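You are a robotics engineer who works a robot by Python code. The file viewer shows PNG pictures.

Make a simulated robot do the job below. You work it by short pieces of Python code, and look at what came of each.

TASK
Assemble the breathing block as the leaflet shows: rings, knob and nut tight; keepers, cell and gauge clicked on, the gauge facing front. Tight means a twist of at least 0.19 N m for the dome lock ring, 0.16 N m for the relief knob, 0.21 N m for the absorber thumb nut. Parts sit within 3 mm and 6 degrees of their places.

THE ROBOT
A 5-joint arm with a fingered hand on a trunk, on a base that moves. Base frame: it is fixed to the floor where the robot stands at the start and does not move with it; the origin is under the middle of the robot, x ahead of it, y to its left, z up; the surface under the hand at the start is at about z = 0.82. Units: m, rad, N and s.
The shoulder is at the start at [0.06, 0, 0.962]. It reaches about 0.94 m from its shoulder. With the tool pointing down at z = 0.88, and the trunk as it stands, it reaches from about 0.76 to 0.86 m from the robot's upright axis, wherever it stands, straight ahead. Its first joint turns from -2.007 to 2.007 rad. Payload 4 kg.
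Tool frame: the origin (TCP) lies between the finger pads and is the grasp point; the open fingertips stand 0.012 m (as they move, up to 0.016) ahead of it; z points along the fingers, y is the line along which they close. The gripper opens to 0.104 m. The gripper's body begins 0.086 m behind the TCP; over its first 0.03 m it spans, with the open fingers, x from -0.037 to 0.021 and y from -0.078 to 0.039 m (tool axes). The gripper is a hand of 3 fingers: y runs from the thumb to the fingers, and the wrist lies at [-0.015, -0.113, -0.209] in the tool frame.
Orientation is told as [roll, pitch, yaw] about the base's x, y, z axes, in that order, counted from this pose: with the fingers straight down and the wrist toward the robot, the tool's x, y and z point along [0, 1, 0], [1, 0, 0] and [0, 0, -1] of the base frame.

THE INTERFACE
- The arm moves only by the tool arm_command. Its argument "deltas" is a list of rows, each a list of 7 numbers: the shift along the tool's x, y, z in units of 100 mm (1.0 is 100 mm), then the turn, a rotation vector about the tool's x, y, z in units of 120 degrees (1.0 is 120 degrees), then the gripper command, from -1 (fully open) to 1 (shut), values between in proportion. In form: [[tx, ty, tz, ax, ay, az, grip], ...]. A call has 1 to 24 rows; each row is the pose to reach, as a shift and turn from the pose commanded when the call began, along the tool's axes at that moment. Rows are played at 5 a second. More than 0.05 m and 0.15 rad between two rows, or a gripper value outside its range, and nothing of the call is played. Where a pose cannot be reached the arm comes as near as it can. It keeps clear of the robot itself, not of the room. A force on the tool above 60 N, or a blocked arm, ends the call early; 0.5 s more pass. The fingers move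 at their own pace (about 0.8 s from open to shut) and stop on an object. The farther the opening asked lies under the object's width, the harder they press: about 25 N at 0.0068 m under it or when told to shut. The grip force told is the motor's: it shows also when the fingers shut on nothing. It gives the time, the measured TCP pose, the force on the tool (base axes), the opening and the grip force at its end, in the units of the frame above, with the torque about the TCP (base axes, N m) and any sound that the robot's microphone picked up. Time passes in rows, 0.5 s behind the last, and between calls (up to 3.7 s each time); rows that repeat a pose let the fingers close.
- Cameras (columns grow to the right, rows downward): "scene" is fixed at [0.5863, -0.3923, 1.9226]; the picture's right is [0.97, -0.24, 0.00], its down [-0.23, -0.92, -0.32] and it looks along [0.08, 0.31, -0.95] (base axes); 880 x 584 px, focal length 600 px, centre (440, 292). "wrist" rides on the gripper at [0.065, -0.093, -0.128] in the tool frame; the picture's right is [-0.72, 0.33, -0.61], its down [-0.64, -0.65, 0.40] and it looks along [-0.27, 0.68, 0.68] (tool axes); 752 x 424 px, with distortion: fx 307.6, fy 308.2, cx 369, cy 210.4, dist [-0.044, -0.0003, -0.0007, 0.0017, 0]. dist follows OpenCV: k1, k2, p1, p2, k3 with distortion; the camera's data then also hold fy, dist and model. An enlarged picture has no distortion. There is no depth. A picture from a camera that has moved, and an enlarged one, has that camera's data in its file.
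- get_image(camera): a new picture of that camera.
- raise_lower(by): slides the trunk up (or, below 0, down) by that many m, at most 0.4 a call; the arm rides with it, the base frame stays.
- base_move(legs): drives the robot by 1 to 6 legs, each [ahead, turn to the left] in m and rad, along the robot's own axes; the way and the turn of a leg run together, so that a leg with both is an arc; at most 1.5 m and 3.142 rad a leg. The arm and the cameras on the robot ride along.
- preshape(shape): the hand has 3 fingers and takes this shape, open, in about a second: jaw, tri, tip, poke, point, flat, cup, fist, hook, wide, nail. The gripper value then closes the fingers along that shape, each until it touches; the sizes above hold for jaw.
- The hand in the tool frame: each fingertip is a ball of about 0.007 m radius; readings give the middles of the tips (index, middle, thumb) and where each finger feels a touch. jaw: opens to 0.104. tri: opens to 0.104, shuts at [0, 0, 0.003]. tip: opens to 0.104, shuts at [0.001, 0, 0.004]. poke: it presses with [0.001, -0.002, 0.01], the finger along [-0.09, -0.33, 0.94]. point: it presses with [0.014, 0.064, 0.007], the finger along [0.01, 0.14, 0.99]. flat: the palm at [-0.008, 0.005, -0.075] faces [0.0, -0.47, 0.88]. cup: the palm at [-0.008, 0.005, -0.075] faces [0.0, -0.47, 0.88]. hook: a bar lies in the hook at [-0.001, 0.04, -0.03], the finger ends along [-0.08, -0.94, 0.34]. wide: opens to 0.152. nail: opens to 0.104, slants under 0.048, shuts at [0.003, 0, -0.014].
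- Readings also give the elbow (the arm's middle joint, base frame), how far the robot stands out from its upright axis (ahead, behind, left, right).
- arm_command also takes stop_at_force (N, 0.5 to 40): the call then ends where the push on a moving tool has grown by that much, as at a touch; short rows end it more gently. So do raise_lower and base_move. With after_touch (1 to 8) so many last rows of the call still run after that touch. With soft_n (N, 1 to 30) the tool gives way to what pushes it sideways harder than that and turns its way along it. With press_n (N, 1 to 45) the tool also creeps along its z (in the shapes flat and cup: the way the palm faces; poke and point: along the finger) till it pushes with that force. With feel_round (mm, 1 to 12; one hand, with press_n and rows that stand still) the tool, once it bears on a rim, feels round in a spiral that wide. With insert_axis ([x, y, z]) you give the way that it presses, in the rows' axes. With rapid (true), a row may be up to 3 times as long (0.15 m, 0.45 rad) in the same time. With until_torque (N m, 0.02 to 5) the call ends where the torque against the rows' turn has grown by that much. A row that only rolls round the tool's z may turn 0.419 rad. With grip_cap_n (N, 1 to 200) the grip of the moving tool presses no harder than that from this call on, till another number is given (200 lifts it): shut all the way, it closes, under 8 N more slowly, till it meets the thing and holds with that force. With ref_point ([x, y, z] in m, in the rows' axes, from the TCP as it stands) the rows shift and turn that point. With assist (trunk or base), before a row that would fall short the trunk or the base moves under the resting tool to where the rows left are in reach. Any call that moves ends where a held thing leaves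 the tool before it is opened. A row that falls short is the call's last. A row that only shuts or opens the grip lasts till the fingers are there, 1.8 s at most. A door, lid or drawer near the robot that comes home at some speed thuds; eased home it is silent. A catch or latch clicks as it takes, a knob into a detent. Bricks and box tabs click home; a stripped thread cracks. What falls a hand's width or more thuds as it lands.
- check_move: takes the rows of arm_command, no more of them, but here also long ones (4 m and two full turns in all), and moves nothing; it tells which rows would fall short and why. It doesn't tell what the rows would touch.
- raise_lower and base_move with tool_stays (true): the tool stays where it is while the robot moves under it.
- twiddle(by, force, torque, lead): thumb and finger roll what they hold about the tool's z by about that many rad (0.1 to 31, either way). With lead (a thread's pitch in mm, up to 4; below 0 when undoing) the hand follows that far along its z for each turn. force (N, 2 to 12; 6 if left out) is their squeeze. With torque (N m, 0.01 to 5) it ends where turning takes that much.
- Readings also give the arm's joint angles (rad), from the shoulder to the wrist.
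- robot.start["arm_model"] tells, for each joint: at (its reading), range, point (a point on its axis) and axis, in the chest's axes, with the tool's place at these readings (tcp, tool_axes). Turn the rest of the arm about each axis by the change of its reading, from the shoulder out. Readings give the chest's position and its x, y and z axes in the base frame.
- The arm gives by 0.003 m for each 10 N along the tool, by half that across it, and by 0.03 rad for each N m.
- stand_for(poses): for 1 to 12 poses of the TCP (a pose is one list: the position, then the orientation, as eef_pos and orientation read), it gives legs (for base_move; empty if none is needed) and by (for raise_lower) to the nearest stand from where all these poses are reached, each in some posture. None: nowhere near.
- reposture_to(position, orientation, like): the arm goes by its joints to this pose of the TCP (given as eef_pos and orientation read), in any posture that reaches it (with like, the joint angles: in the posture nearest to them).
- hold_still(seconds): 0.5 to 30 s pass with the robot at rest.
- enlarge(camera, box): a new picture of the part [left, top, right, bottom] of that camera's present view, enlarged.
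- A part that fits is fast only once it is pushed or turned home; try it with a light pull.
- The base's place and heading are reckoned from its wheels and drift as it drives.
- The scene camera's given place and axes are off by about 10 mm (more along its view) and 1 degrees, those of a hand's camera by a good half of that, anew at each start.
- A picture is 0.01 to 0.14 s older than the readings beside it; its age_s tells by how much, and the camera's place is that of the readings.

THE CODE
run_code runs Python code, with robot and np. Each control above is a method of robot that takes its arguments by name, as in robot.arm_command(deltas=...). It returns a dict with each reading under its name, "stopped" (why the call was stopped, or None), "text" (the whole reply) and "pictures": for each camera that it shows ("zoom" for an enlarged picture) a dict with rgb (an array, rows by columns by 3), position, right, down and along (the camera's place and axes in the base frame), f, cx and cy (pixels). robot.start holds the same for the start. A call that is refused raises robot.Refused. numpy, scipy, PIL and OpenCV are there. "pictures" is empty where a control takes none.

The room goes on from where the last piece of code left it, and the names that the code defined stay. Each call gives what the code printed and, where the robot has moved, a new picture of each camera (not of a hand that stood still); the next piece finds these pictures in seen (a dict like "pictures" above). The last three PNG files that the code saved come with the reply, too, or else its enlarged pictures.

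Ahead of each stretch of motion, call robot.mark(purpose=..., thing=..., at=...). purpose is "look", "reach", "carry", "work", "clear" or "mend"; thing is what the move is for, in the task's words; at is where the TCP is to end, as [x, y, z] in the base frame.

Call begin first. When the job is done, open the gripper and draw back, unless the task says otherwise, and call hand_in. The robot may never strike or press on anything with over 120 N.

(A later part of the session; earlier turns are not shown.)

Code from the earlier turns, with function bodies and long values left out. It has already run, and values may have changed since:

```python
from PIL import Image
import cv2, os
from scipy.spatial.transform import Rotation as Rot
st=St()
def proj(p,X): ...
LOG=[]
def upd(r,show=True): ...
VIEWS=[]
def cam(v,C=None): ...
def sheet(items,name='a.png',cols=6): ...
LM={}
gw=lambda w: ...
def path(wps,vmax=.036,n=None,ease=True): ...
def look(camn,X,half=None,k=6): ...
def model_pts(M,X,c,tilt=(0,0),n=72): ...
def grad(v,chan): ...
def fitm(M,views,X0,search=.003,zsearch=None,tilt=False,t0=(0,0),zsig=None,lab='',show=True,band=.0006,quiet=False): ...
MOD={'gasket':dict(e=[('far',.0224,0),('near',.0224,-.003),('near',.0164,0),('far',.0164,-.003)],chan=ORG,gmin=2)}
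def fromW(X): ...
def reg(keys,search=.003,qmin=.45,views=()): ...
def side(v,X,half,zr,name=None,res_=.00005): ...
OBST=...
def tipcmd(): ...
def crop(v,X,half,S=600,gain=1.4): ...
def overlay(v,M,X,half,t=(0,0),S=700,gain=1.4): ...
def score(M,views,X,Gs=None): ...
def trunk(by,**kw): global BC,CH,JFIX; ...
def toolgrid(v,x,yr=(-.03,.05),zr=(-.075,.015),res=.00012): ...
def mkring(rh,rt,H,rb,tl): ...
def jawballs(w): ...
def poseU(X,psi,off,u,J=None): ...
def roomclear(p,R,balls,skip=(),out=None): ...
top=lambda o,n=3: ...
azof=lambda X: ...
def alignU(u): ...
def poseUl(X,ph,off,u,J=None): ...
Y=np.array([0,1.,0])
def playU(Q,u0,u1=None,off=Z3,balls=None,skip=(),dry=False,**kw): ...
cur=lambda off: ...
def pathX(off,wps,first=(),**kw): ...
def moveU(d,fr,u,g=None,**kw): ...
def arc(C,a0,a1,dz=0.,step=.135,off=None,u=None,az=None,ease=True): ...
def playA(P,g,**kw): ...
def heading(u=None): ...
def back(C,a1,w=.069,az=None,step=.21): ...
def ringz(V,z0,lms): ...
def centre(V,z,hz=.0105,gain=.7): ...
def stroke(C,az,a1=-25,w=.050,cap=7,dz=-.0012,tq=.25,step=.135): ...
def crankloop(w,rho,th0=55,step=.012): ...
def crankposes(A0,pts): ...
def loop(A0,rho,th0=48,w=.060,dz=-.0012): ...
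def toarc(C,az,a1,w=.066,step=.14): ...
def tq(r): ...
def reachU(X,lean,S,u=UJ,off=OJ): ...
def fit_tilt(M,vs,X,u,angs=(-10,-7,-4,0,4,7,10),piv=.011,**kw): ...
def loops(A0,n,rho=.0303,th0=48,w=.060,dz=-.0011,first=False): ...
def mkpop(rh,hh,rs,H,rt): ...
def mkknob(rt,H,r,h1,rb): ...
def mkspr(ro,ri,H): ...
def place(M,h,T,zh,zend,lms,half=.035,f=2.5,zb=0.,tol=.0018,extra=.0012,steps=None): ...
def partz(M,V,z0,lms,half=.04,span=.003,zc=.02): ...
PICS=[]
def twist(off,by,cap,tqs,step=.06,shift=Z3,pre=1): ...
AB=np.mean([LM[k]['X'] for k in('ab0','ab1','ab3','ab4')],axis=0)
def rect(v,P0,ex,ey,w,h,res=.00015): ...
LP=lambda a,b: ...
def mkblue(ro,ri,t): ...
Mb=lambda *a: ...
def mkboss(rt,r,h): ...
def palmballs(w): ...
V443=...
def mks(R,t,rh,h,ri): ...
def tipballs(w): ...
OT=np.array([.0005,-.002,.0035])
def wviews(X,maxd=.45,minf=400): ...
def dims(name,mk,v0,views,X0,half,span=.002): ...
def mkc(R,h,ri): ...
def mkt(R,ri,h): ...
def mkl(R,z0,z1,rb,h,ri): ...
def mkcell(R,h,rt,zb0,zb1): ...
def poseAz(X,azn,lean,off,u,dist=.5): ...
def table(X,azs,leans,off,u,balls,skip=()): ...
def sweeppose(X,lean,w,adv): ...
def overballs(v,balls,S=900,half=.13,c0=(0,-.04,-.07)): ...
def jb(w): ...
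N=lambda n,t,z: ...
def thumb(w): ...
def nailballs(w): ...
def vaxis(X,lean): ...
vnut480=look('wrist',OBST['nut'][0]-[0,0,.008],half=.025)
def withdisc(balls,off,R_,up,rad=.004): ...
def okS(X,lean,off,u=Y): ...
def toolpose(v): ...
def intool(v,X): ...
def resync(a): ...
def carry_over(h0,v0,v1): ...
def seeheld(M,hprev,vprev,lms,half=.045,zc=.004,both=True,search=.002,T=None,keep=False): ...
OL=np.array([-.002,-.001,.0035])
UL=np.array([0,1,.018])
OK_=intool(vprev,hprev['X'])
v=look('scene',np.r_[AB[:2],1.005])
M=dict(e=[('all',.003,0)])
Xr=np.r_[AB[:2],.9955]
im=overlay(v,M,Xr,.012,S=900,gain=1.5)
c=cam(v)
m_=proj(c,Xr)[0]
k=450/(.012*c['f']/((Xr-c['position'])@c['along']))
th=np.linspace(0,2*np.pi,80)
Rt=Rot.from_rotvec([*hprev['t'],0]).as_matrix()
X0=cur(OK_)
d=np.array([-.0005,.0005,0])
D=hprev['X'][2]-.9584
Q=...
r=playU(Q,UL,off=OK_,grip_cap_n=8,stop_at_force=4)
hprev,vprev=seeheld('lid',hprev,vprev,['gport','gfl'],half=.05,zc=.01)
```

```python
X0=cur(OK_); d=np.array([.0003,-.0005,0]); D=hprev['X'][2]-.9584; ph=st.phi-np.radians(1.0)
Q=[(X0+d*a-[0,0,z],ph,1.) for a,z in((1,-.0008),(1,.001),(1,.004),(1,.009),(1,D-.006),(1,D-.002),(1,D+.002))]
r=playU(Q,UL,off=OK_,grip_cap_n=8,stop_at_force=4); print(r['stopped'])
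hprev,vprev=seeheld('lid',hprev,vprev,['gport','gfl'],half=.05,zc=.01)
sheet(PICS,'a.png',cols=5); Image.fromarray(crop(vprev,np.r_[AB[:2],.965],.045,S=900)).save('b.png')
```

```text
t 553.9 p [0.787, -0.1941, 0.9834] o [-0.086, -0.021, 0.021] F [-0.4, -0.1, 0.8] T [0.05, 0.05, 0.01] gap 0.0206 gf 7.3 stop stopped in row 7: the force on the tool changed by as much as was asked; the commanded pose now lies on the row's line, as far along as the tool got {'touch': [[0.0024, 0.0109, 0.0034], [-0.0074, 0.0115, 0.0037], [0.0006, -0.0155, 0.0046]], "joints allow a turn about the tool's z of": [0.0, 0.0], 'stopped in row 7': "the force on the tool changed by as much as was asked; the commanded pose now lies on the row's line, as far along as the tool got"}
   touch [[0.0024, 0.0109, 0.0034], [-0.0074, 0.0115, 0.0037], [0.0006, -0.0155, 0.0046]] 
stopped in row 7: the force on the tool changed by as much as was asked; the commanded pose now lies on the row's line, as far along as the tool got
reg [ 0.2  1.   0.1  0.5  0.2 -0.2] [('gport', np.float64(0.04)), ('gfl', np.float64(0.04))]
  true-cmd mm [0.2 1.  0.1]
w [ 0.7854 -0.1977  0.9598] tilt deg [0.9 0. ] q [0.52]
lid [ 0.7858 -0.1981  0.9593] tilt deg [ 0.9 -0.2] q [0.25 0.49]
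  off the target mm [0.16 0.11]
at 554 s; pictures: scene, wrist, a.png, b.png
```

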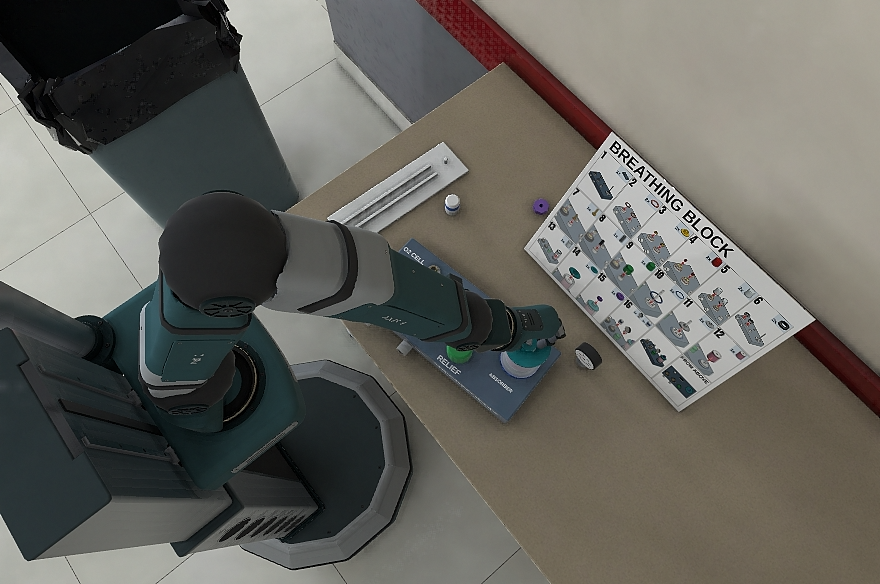

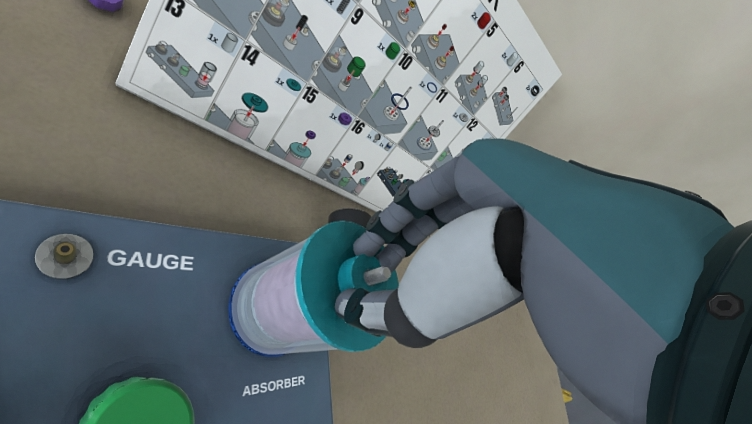

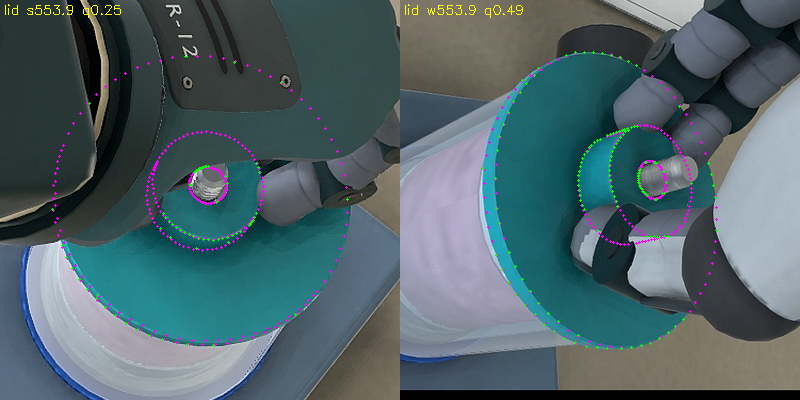

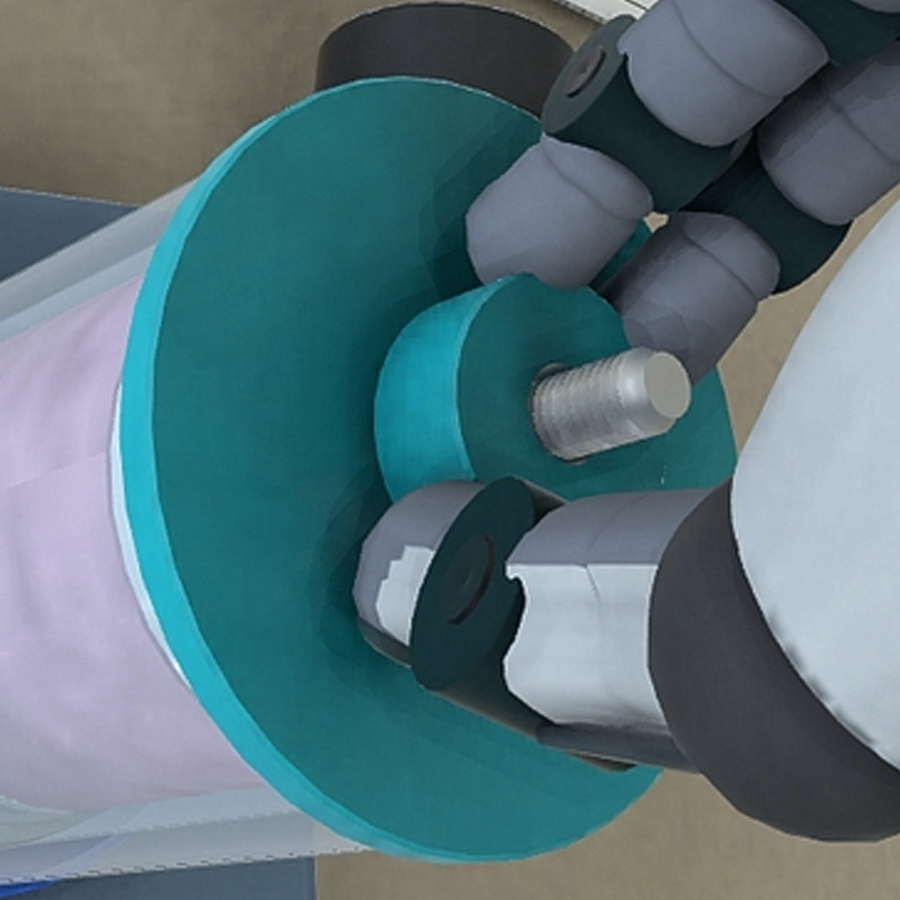

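```python
NT=np.r_[LM['nut']['X'][:2],.82]; print(LM['nut'],MOD['c_nut'])
vn=[V443['nut'],vnut480,VIEWS[494],VIEWS[429]]
ims=[crop(v,NT+[0,0,.008],.022,S=480) for v in vn]
ims2=[cv2.resize(side(v,NT,.022,(.808,.852),res_=.00009),(480,480)) for v in vn]
Image.fromarray(np.vstack([np.hstack(ims),np.hstack(ims2)])).save('a.png')
for v in vn: d_=cam(v)['position']-NT; print(np.degrees(np.arctan2(d_[2],np.hypot(*d_[:2]))),np.linalg.norm(d_))
Image.fromarray(np.hstack([rect(v,np.r_[NT[:2],LM['nut']['X'][2]]+[-.02,.02,0],np.array([1,0,0]),np.array([0,-1,0]),.04,.04,res=.0001) for v in vn])).save('b.png')
```

```text
{'X': array([0.9311, 0.1005, 0.8357]), 'r': 0.004108841983515225, 'pol': 1, 'sd': array([0.0008, 0.0007, 0.001 ]), 'M': 'c_nut'} {'e': [('all', 0.004108841983515225, 0)], 'gmin': 1.5}
60.95302090384053 1.2641509531145991
39.766504540381064 0.25878299154885553
41.95834188749079 0.2646806571413982
51.131403211735865 0.13519209451496675
at 554 s; pictures: a.png, b.png
```

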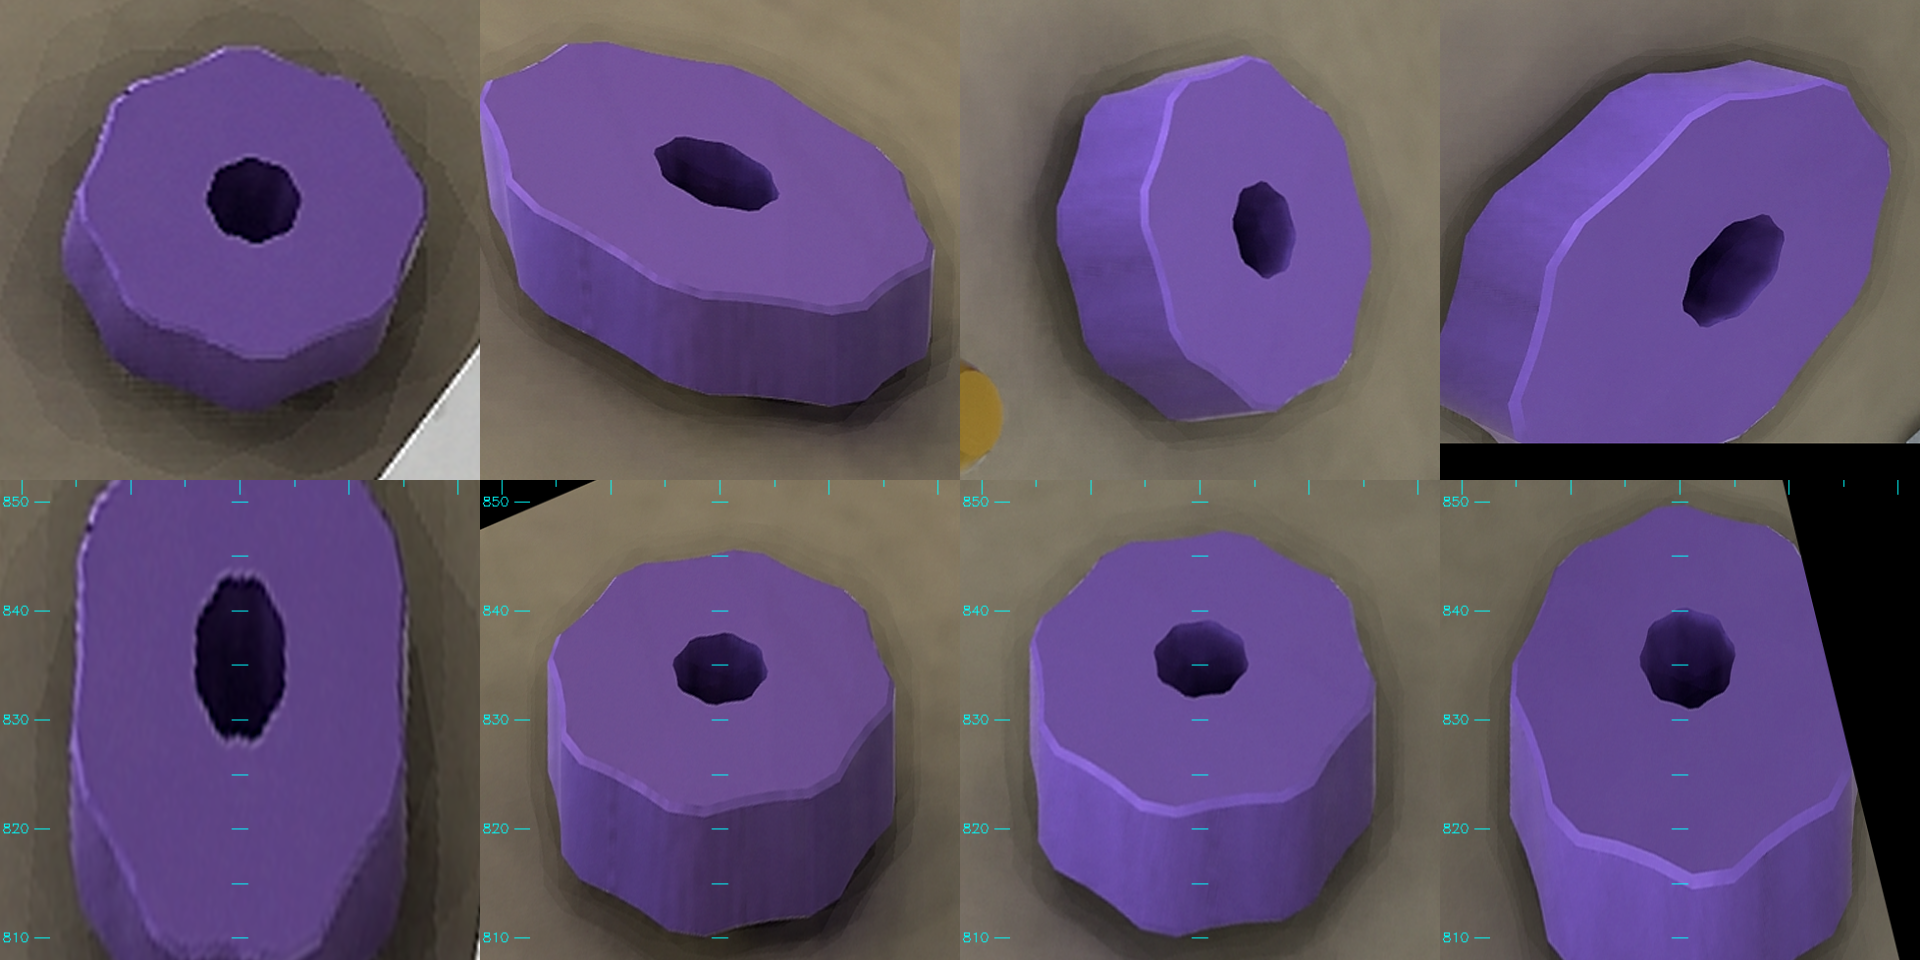

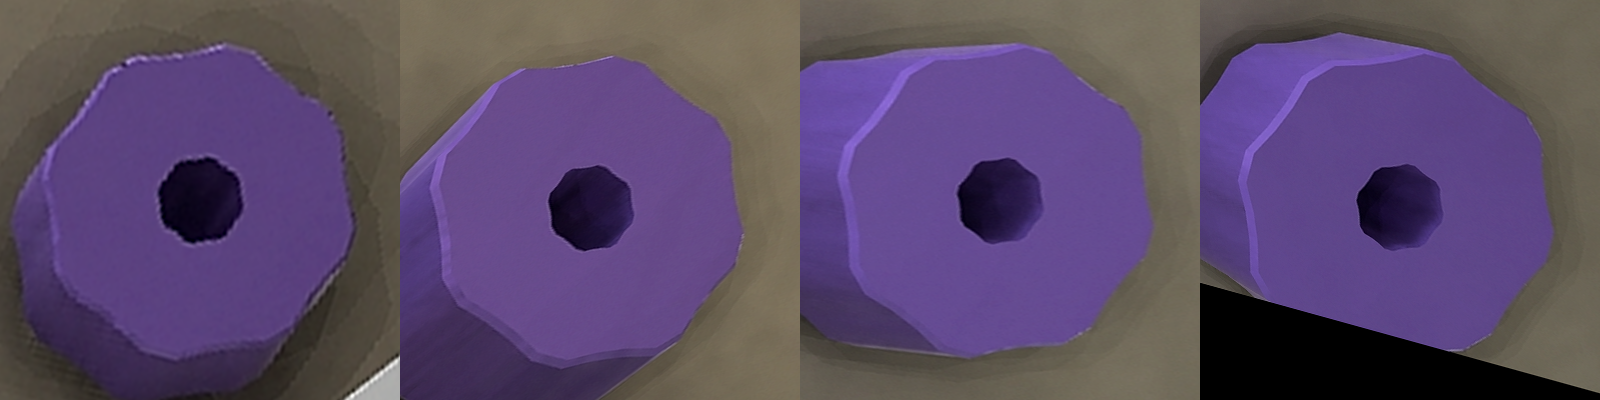

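```python
_mp=model_pts if not hasattr(model_pts,'lobed') else model_pts.base
def model_pts(M,X,c,tilt=(0,0),n=72):
    P,T,I=_mp(M,X,c,tilt,M.get('n',n))
    if 'yaw' in M:
        a=np.arctan2(P[:,1],P[:,0]); r_=np.hypot(P[:,0],P[:,1]); k=1+M['amp']*np.cos(8*(a-M['yaw'])); dk=-8*M['amp']*np.sin(8*(a-M['yaw']))
        er=np.c_[np.cos(a),np.sin(a),0*a]; T=T*k[:,None]+er*dk[:,None]; T/=np.linalg.norm(T,axis=1,keepdims=True); P=P*np.c_[k,k,np.ones(len(k))]
    return P,T,I
model_pts.lobed=True; model_pts.base=_mp
NYAW=[np.radians(35)]
def mkn(R,h,zb,ri,a,yw): return dict(e=[('all',ri,h),('far',R-.0003,h-.0002),('near',R-.0005,h),('near',R,zb)],gmin=.5,amp=a*40,yaw=NYAW[0]+yw*100,n=96)
PICS.clear(); wN,NT=dims('nut',mkn,[.0154,.0157,.0038,.0042,.001,0],[V443['nut'],vnut480,VIEWS[494]],NT,.022,span=.0007); PN=PICS[:]
OBST['lidon']=(AB.copy(),.0375,.9705); OBST['lidboss']=(AB.copy(),.014,.9825)
p,R,_=poseUl(fromW(NT)+[0,0,.0095],0.,OT,Y); print('at the nut',top(roomclear(p,R,tipballs(.044),('nut','table')),3))
X0=cur(OL); XN=fromW(NT)+[0,0,.016+.024]
p0,g0=st.p.copy(),st.g; Q0=[(X0+[0,0,z],st.phi,gw(.042)) for z in(0,.002)]; st.p=Q0[-1][0]; st.g=gw(.042)
Q1=path([(X0+[0,0,.028],None,None),(np.r_[(X0*.85+XN*.15)[:2]+[-.01,.0],1.02],None,None),(N(.76,-.30,.98),-2,gw(.05)),(XN+[-.012,.004,.035],0,None),(XN,0,None)],vmax=.04); st.p,st.g=p0,g0
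Q=Q0+Q1; PR=playU(Q,UL,Y,off=OL,balls=jb,dry=True); o={}
for (p,R),q in zip(PR,Q): roomclear(p,R,jb((1-q[2])/2*.104),('lidon',),o)
print(top(o,4),top(roomclear(*PR[-1],jb(.104)),3))
if top(o,1)[0][0]>=.004:
    robot.mark(purpose='reach',thing='absorber thumb nut',at=[float(x) for x in PR[-1][0]])
    r=playU(Q,UL,Y,off=OL,grip_cap_n=6); r=upd(robot.preshape(shape='tip')); st.g=-1.
    PICS.clear(); V556=look('scene',np.r_[AB[:2],.95]); mc=fitm(MOD['lid'],[V556],np.r_[AB[:2],.959],search=.001,tilt=True,lab='lid on')
    v=look('wrist',NT+[0,0,.008],half=.03); mw=fitm(MOD['nut'],[v],NT,search=.004,zsearch=.002,zsig=.02,lab='nut w'); it=intool(v,mw['X']+[0,0,.0097]); print(it); sheet(PICS,'a.png')
sheet(PN,'b.png')
```

```text
dims mm [15.36 15.68  5.08  4.2   0.87 -0.83] [array([0.9312, 0.1006, 0.82  ]), array([0.9303, 0.0998, 0.82  ]), array([0.9312, 0.1005, 0.82  ])]
nut [0.9309 0.1003 0.8194] tilt deg [ 0. -0.] q [0.33 0.9  0.24]
at the nut [(0.013, 'leaflet', 'pr2'), (0.095, 'cell', 'cam'), (0.148, 'rail', 'i3')]
15 rows, clear [(0.002, 'lidon', 'ttip'), (0.006, 'lidboss', 'ttip'), (0.008, 'tubeon', 'ttip'), (0.015, 'leaflet', 'pr5')]
[(0.006, 'lidboss', 'ttip'), (0.008, 'tubeon', 'ttip'), (0.015, 'leaflet', 'pr5'), (0.016, 'rod', 'ttip')] [(0.015, 'leaflet', 'pr5'), (0.041, 'nut', 'ttip'), (0.047, 'table', 't2')]
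t 557.4 p [0.9286, 0.1064, 0.8617] o [-0.003, 0.001, 0.392] F [-0.3, -0.9, 0.1] T [0.03, 0.03, -0.01] gap 0.0489 gf 0.1 stop None {"joints allow a turn about the tool's z of": [0.0, 0.0]}
   read-cmd mm [-0.6  0.6 -1.2]
   touch None 
t 558.3 p [0.9288, 0.1062, 0.8618] o [-0.004, 0.001, 0.389] F [-0.5, -0.5, 0.1] T [0.01, -0.01, -0.02] gap 0.0956 gf 0.2 stop None {}
lid on [ 0.7858 -0.1982  0.959 ] tilt deg [0.9 0. ] q [0.63]
nut w [0.93   0.1007 0.8206] tilt deg [-0. -0.] q [0.87]
[-0.0018 -0.0007  0.0313]
at 559 s; pictures: scene, wrist, a.png, b.png
```

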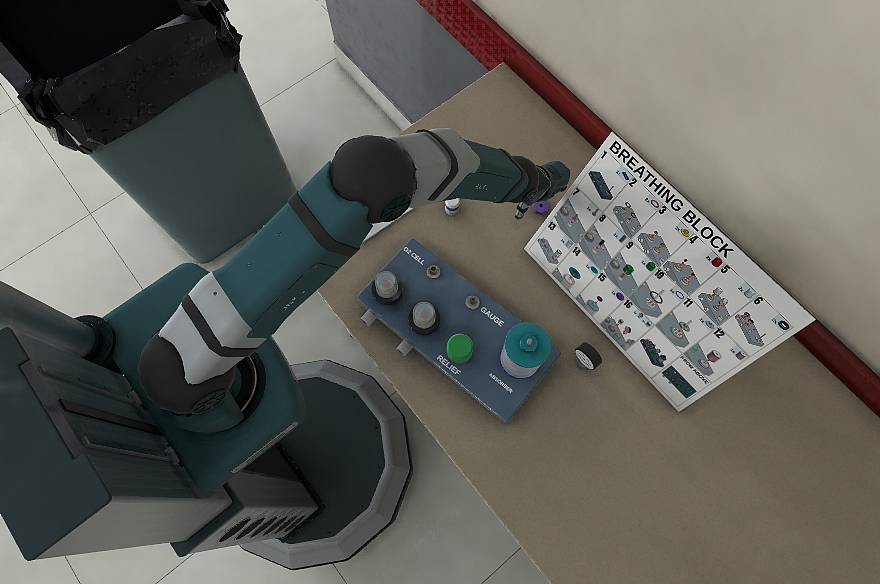

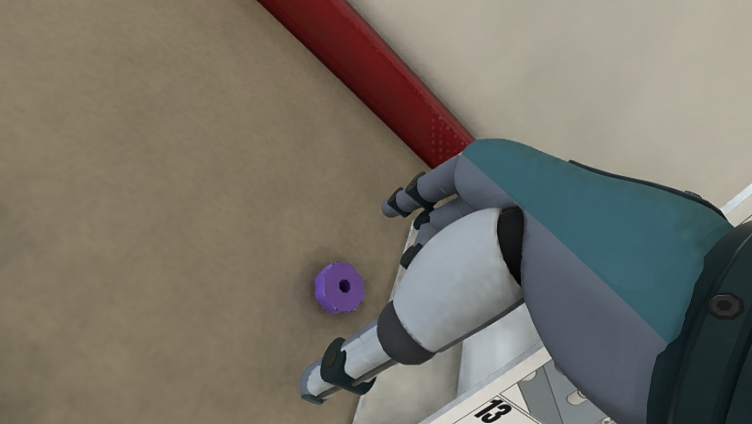

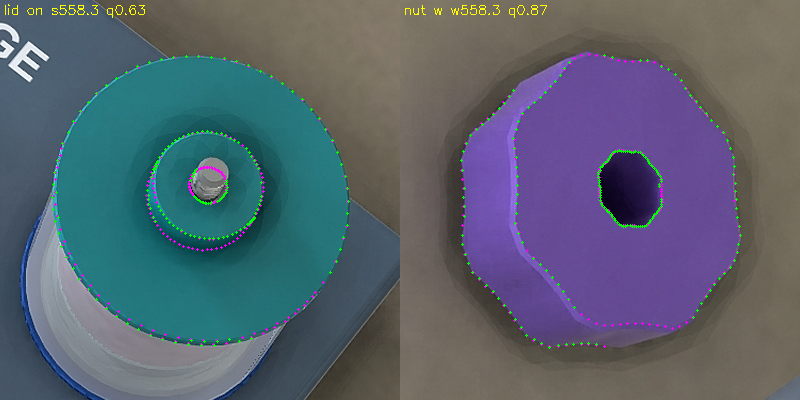

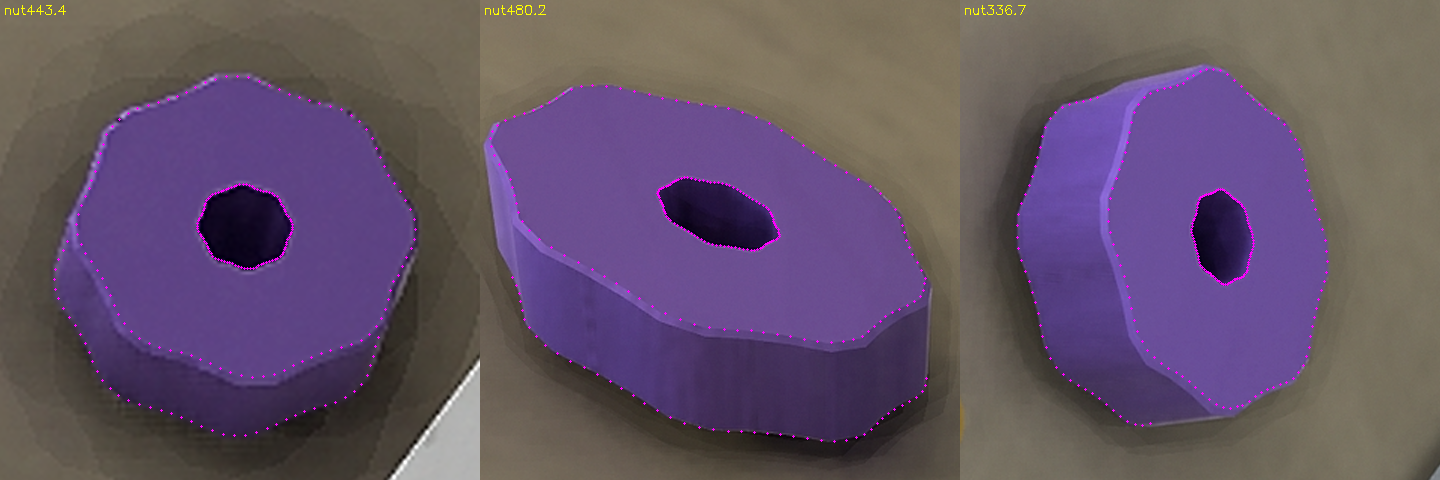

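```python
OT=np.array([.0004,-.002,.0035]); it=intool(v,mw['X']+[0,0,.0108]); d=st.R@(it-OT); print(d*1e3); X0=cur(OT)
robot.mark(purpose='reach',thing='absorber thumb nut',at=[float(x) for x in st.p+d])
Q=[(X0+d*[a,a,b],st.phi,gw(w)) for a,b,w in((.4,.08,.075),(.9,.3,.052),(1,.6,.042),(1,.86,.042),(1,1,.042))]
r=playU(Q,Y,off=OT,stop_at_force=3,grip_cap_n=6); print(r['fingertips'])
PICS.clear(); v=look('wrist',NT+[0,0,.008],half=.03); mw=fitm(MOD['nut'],[v],mw['X'],search=.004,zsearch=.002,zsig=.02,lab='nut w'); it=intool(v,mw['X']+[0,0,.0108]); print(it,mw['q'])
d=st.R@(it-OT); d[2]=np.clip(d[2],-.001,.001); print(d*1e3)
if np.linalg.norm(d)<.004 and mw['q'][0]>.45:
    X0=cur(OT)+d; robot.mark(purpose='carry',thing='absorber thumb nut',at=[float(x) for x in st.p+d+[0,0,.02]])
    r=playU([(X0,st.phi,gw(.038)),(X0,st.phi,1.),(X0,st.phi,1.)],Y,off=OT,grip_cap_n=6); print(r['fingertips'])
    if r.get('touch') and r['touch'][2] and r['touch'][0]:
        r=playU([(X0+[0,0,z],st.phi,1.) for z in(.003,.01,.02)],Y,off=OT,grip_cap_n=6); print(r['fingertips'])
        X=NT+[0,0,.02]; vs=[look('scene',X),look('wrist',X+[0,0,.008],half=.03)]
        hw=fitm(MOD['nut'],vs[1:],X,search=.004,zsearch=.003,zsig=.02,tilt=True,lab='w'); hs=fitm(MOD['nut'],vs[:1],hw['X'],search=.003,tilt=True,lab='s')
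        print('bottom in tool',intool(vs[1],hw['X'])); hprev,vprev=hw,vs[1]
sheet(PICS,'a.png')
```

```text
[  2.0402  -1.5693 -26.7144]
t 561.1 p [0.93, 0.1032, 0.8349] o [-0.006, 0.001, 0.389] F [-0.4, 1.6, 0.0] T [-0.02, 0.01, -0.01] gap 0.0385 gf 0.0 stop None {"joints allow a turn about the tool's z of": [0.0, 0.0]}
   read-cmd mm [-1.2 -1.  -1.2]
   touch None 
[[0.0005, 0.0273, 0.0045], [-0.0093, -0.0039, -0.0469], [-0.0012, -0.0282, 0.0024]]
nut w [0.9304 0.101  0.8217] tilt deg [-0. -0.] q [0.83]
[ 0.0005 -0.0017  0.0037] [np.float64(0.8340425531914893)]
[ 0.271   0.1672 -0.2229]
t 562.8 p [0.9301, 0.1033, 0.8345] o [-0.006, 0.001, 0.389] F [-0.1, -1.2, 0.1] T [-0.03, -0.04, 0.0] gap 0.0264 gf 6.1 stop None {'mean force': [0.2, 0.27, 0.23], 'touch': [[0.0004, 0.0156, 0.0045], None, [0.0003, -0.0165, 0.0028]], "joints allow a turn about the tool's z of": [0.0, 0.0]}
   read-cmd mm [-1.4 -1.1 -1.4]
   touch [[0.0004, 0.0156, 0.0045], None, [0.0003, -0.0165, 0.0028]] 
[[0.0, 0.0195, 0.0046], [-0.0096, -0.0033, -0.053], [-0.0005, -0.0219, 0.0034]]
t 563.9 p [0.929, 0.1059, 0.8556] o [-0.006, 0.001, 0.389] F [-0.2, 0.7, 0.2] T [-0.01, 0.01, -0.01] gap 0.0257 gf 6.4 stop None {'touch': [[-0.0002, 0.0156, 0.0043], None, [-0.0008, -0.016, 0.0031]], "joints allow a turn about the tool's z of": [0.0, 0.0]}
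   read-cmd mm [-2.5  1.5 -0.3]
   touch [[-0.0002, 0.0156, 0.0043], None, [-0.0008, -0.016, 0.0031]] 
[[0.0, 0.0191, 0.0043], [-0.0085, -0.0031, -0.0585], [-0.0005, -0.0219, 0.0034]]
w [0.9314 0.1006 0.8403] tilt deg [ 0.2 -1. ] q [0.78]
s [0.9317 0.101  0.8403] tilt deg [ 1.1 -1.3] q [0.35]
bottom in tool [-0.0002 -0.0011  0.0143]
at 564 s; pictures: scene, wrist, a.png
```

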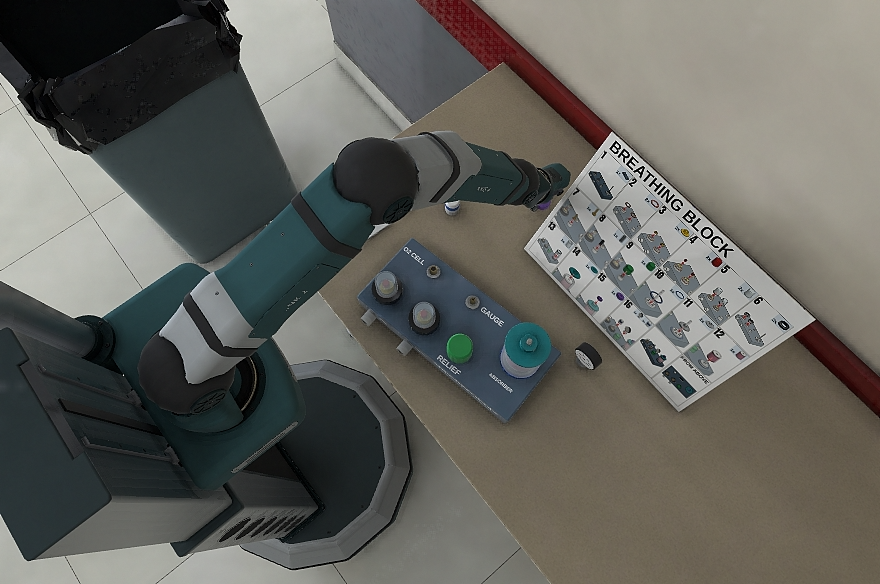

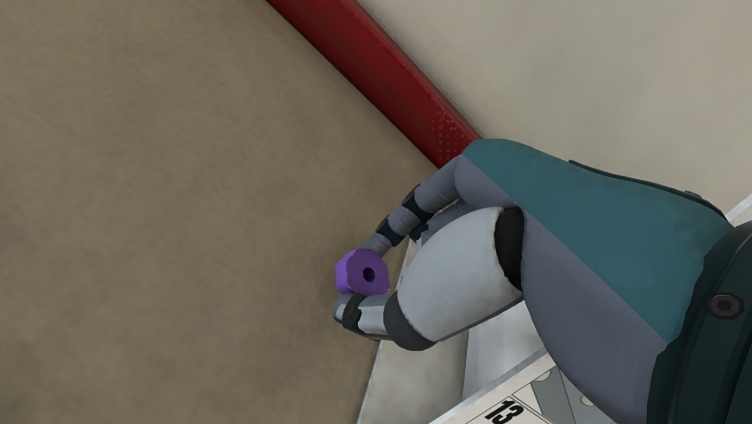

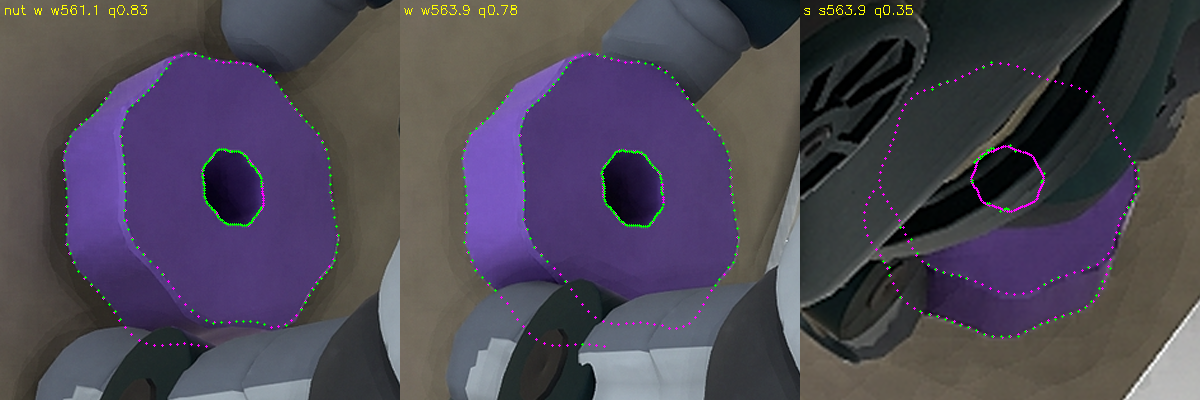

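```python
del OBST['nut']; OK_=intool(vprev,hprev['X']); X0=cur(OK_); A=fromW(np.r_[AB[:2],0]); upv=st.R.T@[0,0,1]; yaw0=heading(Y); ny0=MOD['nut']['yaw']
wps=[(N(.85,-.28,.90),None,None),(N(.745,-.315,.99),None,None),(N(.66,-.46,1.016),None,None),(np.r_[A[:2],1.015],None,None),(np.r_[A[:2],1.0035],None,None)]
Q=pathX(OK_,wps,vmax=.04); B=withdisc(tipballs(.031),OK_,.016,upv,.002)
PR=playU(Q,Y,off=OK_,balls=lambda w:B,skip=('table',),dry=True); o={}
for p,R in PR: roomclear(p,R,B,('table',),o)
LM['lidon']=dict(X=np.array([.7858,-.1982,.959]),M='lid',r=.025)
if top(o,1)[0][0]>.005:
    robot.mark(purpose='carry',thing='absorber thumb nut',at=[float(x) for x in PR[-1][0]])
    r=playU(Q,Y,off=OK_,grip_cap_n=6); print(r['fingertips']); MOD['nut']['yaw']=ny0+np.radians(heading(Y)-yaw0)
    hprev,vprev=seeheld('nut',hprev,vprev,['gport','gfl','lidon'],half=.03,zc=.0,keep=True)
    mt=fitm(MOD['rodtop'],[vprev],np.r_[AB[:2],.9955],search=.001,lab='rodtop'); sheet(PICS,'a.png',cols=3); print(intool(vprev,hprev['X']))
```

```text
13 rows, clear [(0.008, 'rod', 'part'), (0.012, 'leaflet', 'pr7'), (0.021, 'lidboss', 'part'), (0.033, 'lidon', 'part')]
t 567.0 p [0.7879, -0.1944, 1.0164] o [-0.003, -0.006, -0.102] F [1.0, 0.5, 0.0] T [-0.01, 0.01, 0.0] gap 0.0266 gf 6.9 stop None {'touch': [[0.0003, 0.0144, 0.0041], None, [-0.0011, -0.0163, 0.003]], "joints allow a turn about the tool's z of": [0.0, 0.0]}
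   read-cmd mm [ 0.5  1.7 -1.4]
   touch [[0.0003, 0.0144, 0.0041], None, [-0.0011, -0.0163, 0.003]] 
[[0.0, 0.0191, 0.0043], [-0.0095, -0.0013, -0.0584], [-0.0013, -0.0219, 0.0033]]
reg [ 1.5  1.4  0.5  1.3 -0.2 -0.9] [('gport', np.float64(0.03)), ('gfl', np.float64(0.03)), ('lidon', np.float64(0.04))]
  true-cmd mm [ 2.   3.1 -0.9]
w [ 0.7855 -0.1974  1.0024] tilt deg [-0.4 -0.4] q [0.8]
nut [ 0.7857 -0.1975  1.0022] tilt deg [-0.5 -0.6] q [0.26 0.79]
  off the target mm [0.04 0.71]
rodtop [ 0.7844 -0.197   0.9955] tilt deg [-0.  0.] q [0.27]
[-0.0006 -0.001   0.0141]
at 567 s; pictures: scene, wrist, a.png
```

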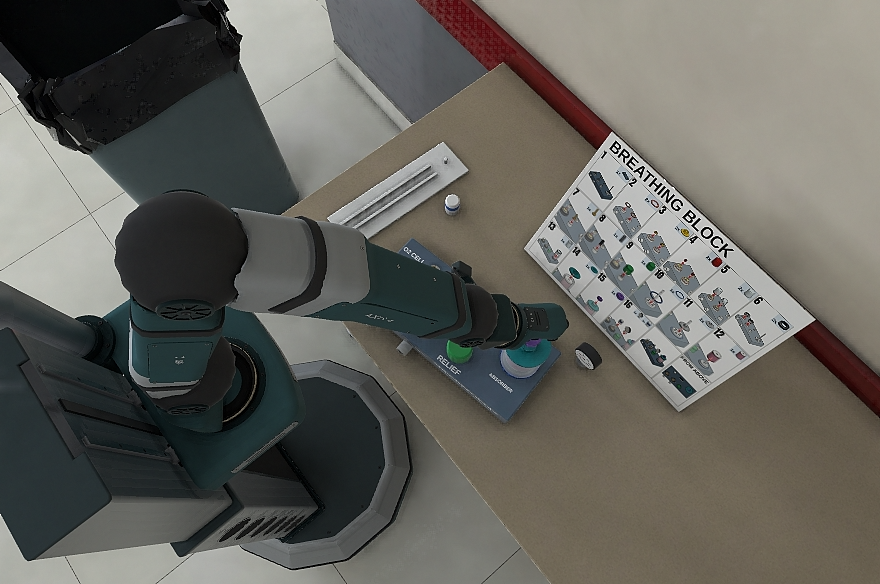

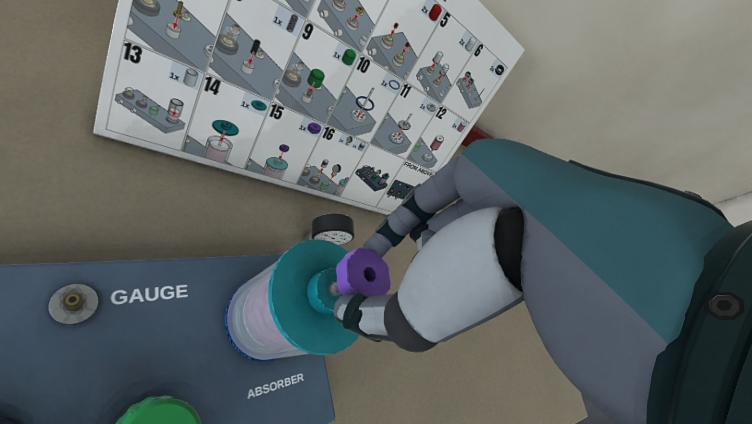

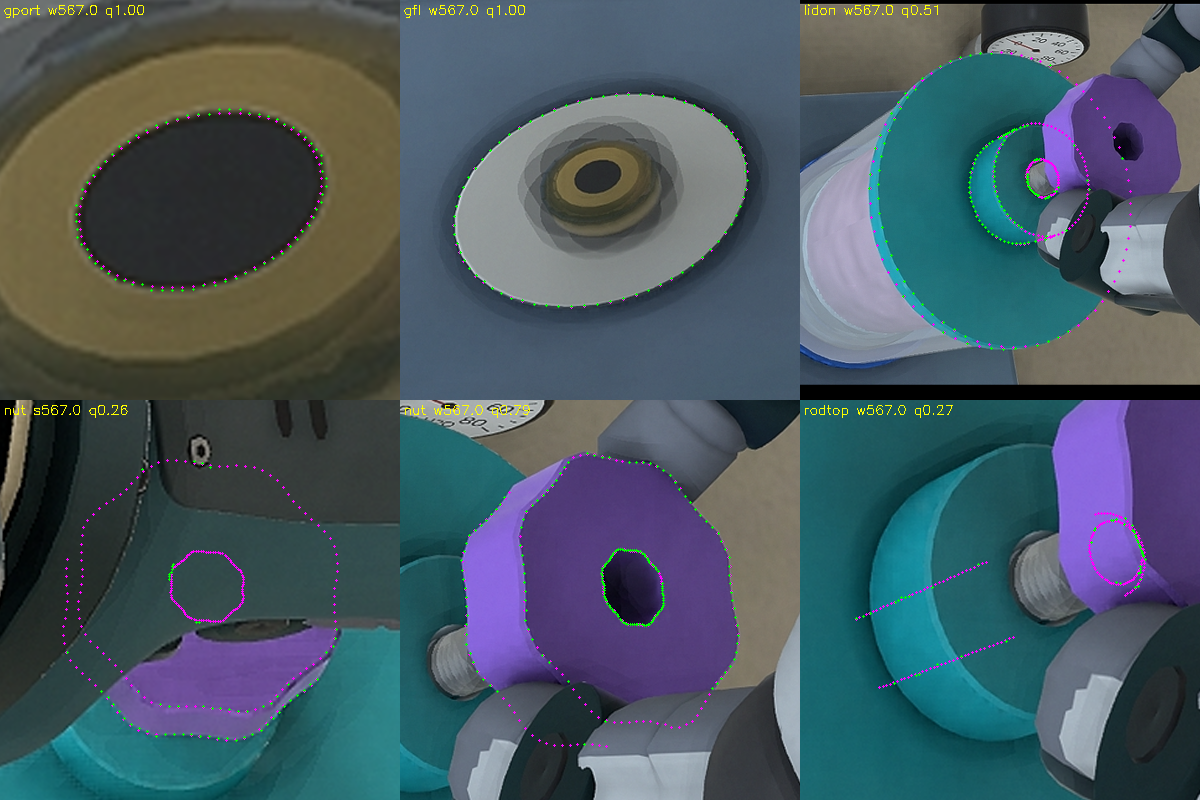

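```python
d=np.r_[(AB-hprev['X'])[:2],0]*.9; X0=cur(OK_)
robot.mark(purpose='carry',thing='absorber thumb nut',at=[float(x) for x in st.p+d-[0,0,.010]])
Q=[(X0+d*a-[0,0,z],st.phi,1.) for a,z in((.8,.002),(1,.0045),(1,.0065),(1,.0085),(1,.011),(1,.0135),(1,.016),(1,.019))]
r=playU(Q,Y,off=OK_,grip_cap_n=6,stop_at_force=2.5); print(r['stopped'])
hprev,vprev=seeheld('nut',hprev,vprev,['gport','gfl','lidon'],half=.03,zc=.0); sheet(PICS,'a.png'); print(intool(vprev,hprev['X']))
```

```text
t 569.3 p [0.7879, -0.1956, 1.0004] o [-0.005, -0.006, -0.102] F [-0.6, 0.0, 1.8] T [0.01, -0.03, 0.01] gap 0.0271 gf 5.7 stop stopped in row 8: the force on the tool changed by as much as was asked; the commanded pose now lies on the row's line, as far along as the tool got {'touch': [[0.0, 0.0153, 0.0038], None, [-0.0009, -0.0163, 0.0028]], "joints allow a turn about the tool's z of": [0.0, 0.0], 'stopped in row 8': "the force on the tool changed by as much as was asked; the commanded pose now lies on the row's line, as far along as the tool got"}
   touch [[0.0, 0.0153, 0.0038], None, [-0.0009, -0.0163, 0.0028]] 
stopped in row 8: the force on the tool changed by as much as was asked; the commanded pose now lies on the row's line, as far along as the tool got
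reg [-0.1  0.5  0.   0.3  0.1 -0.1] [('gport', np.float64(0.02)), ('gfl', np.float64(0.02))]
  true-cmd mm [-0.1  0.5  0. ]
w [ 0.7851 -0.1983  0.988 ] tilt deg [-0.2 -0. ] q [0.77]
nut [ 0.7853 -0.1985  0.9877] tilt deg [-0.3 -0.3] q [0.23 0.78]
  off the target mm [-0.37 -0.24]
[-0.0003 -0.0012  0.0138]
at 569 s; pictures: scene, wrist, a.png
```

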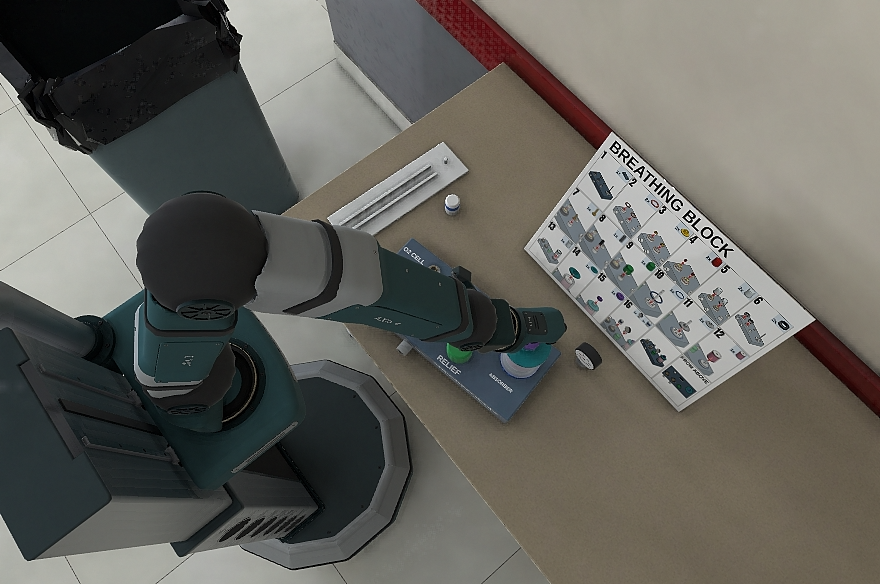

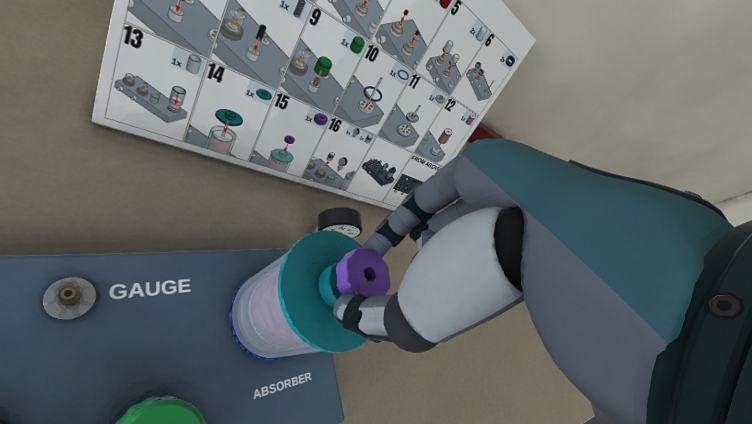

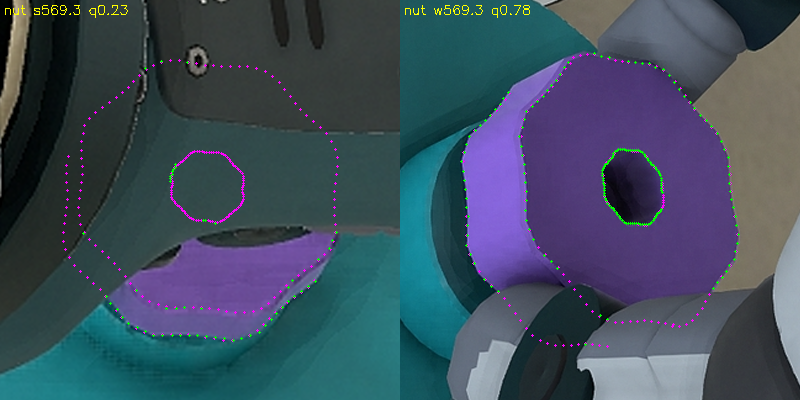

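```python
for r_ in LOG:
    if 386<r_['t']<437: print(r_['t'],r_['eef_pos'],r_['torque'],{k:v for k,v in r_.items() if k not in robot.start and k not in('pictures','touch',"joints allow a turn about the tool's z of",'text')},r_['stopped'])
def nutpose(z0,span=.003):
    PICS.clear(); reg(['gport','gfl']); PICS.clear(); v=look('wrist',np.r_[AB[:2],z0+.008],half=.03); G=grad(v,None); best=(-1,)
    for yw in np.radians(np.arange(0,45,1.5)):
        MOD['nut']['yaw']=yw
        for z in np.arange(z0-span,z0+span,.0002):
            s=score(MOD['nut'],[v],np.r_[AB[:2],z],[G])
            if s>best[0]: best=(s,yw,z)
    MOD['nut']['yaw']=best[1]; h=fitm(MOD['nut'],[v],np.r_[AB[:2],best[2]],search=.001,zsearch=.001,zsig=.02,tilt=True,lab='nut')
    c=cam(v)['position']; X=h['X']; e=(X-c)[:2]; s=(AB[:2]-c[:2])@e/(e@e); z=c[2]+(X[2]-c[2])*s
    print('lobe yaw',round(np.degrees(best[1]),1),'bottom z on the axis',round(z,4),'in tool',np.round(intool(v,h['X'])*1e3,1)); return z,v
robot.mark(purpose='work',thing='absorber thumb nut',at=[float(x) for x in st.pm-[0,0,.0014]])
r=upd(robot.twiddle(by=4.2,force=6,lead=2.0)); print(r['text'][:700])
zn,v=nutpose(.9865); sheet(PICS,'a.png')
```

```text
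386.3 [0.6852, -0.1594, 0.9158] [0.02, 0.01, -0.01] {'fingers rolled': 3.211, 'strokes': 7} None
434.9 [0.6862, -0.1595, 0.9125] [0.01, -0.03, 0.02] {'mean force': [0.62, 0.11, -0.01], 'fingers rolled': 11.292, 'strokes': 20} the wrist has no room to roll
436.9 [0.6861, -0.1578, 0.9116] [-0.05, 0.04, 0.29] {'stopped in row 7': 'the torque grew by the amount asked; the commanded pose is now the measured one'} stopped in row 7: the torque grew by the amount asked; the commanded pose is now the measured one
t 585.9 p [0.7872, -0.1965, 0.9997] o [-0.005, -0.006, -0.102] F [-0.7, -0.2, 0.4] T [0.0, -0.05, 0.01] gap 0.0311 gf 0.1 stop None {'fingers rolled': 4.224, 'strokes': 8}
t: 585.9
eef_pos: [0.7872, -0.1965, 0.9997]
orientation: [-0.005, -0.006, -0.102]
force: [-0.7, -0.2, 0.4]
torque: [0.0, -0.05, 0.01]
finger_gap: 0.0311
gripper_force: 0.1
shape: tip
fingertips: [[0.0072, 0.0227, 0.0041], [-0.0087, -0.0028, -0.0512], [-0.008, -0.0238, 0.0031]]
joint angles: [0.538, 0.305, 0.0, 2.271, 0.0, -0.086, -0.009]
elbow: [0.4491, -0.1753, 1.4898]
trunk travel left (down, up): [-0.688, 0.302]
robot x, y, heading: [0.2602, -0.1824, 0.428]
stands out: [0.525, 0.286, 0.326, 0.326]
chest position: [0.2594, -0.1845, 1.176]
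chest axes: [[0.9087, 0.4174, 0.0], [-0.4174, 0.9087, 0.0], [0.0, 0.0, 1.0]]
fingers rolled: 4.224
strokes: 8
reg [-0.3  0.5  0.   0.3  0.1  0. ] [('gport', np.float64(0.01)), ('gfl', np.float64(0.01))]
  true-cmd mm [-1.  -0.4 -0.7]
nut [ 0.7853 -0.1983  0.9866] tilt deg [-0.1 -0.3] q [0.75]
lobe yaw 18.0 bottom z on the axis 0.9864 in tool [ 0.1 -1.8 13.6]
at 586 s; pictures: scene, wrist, a.png
```

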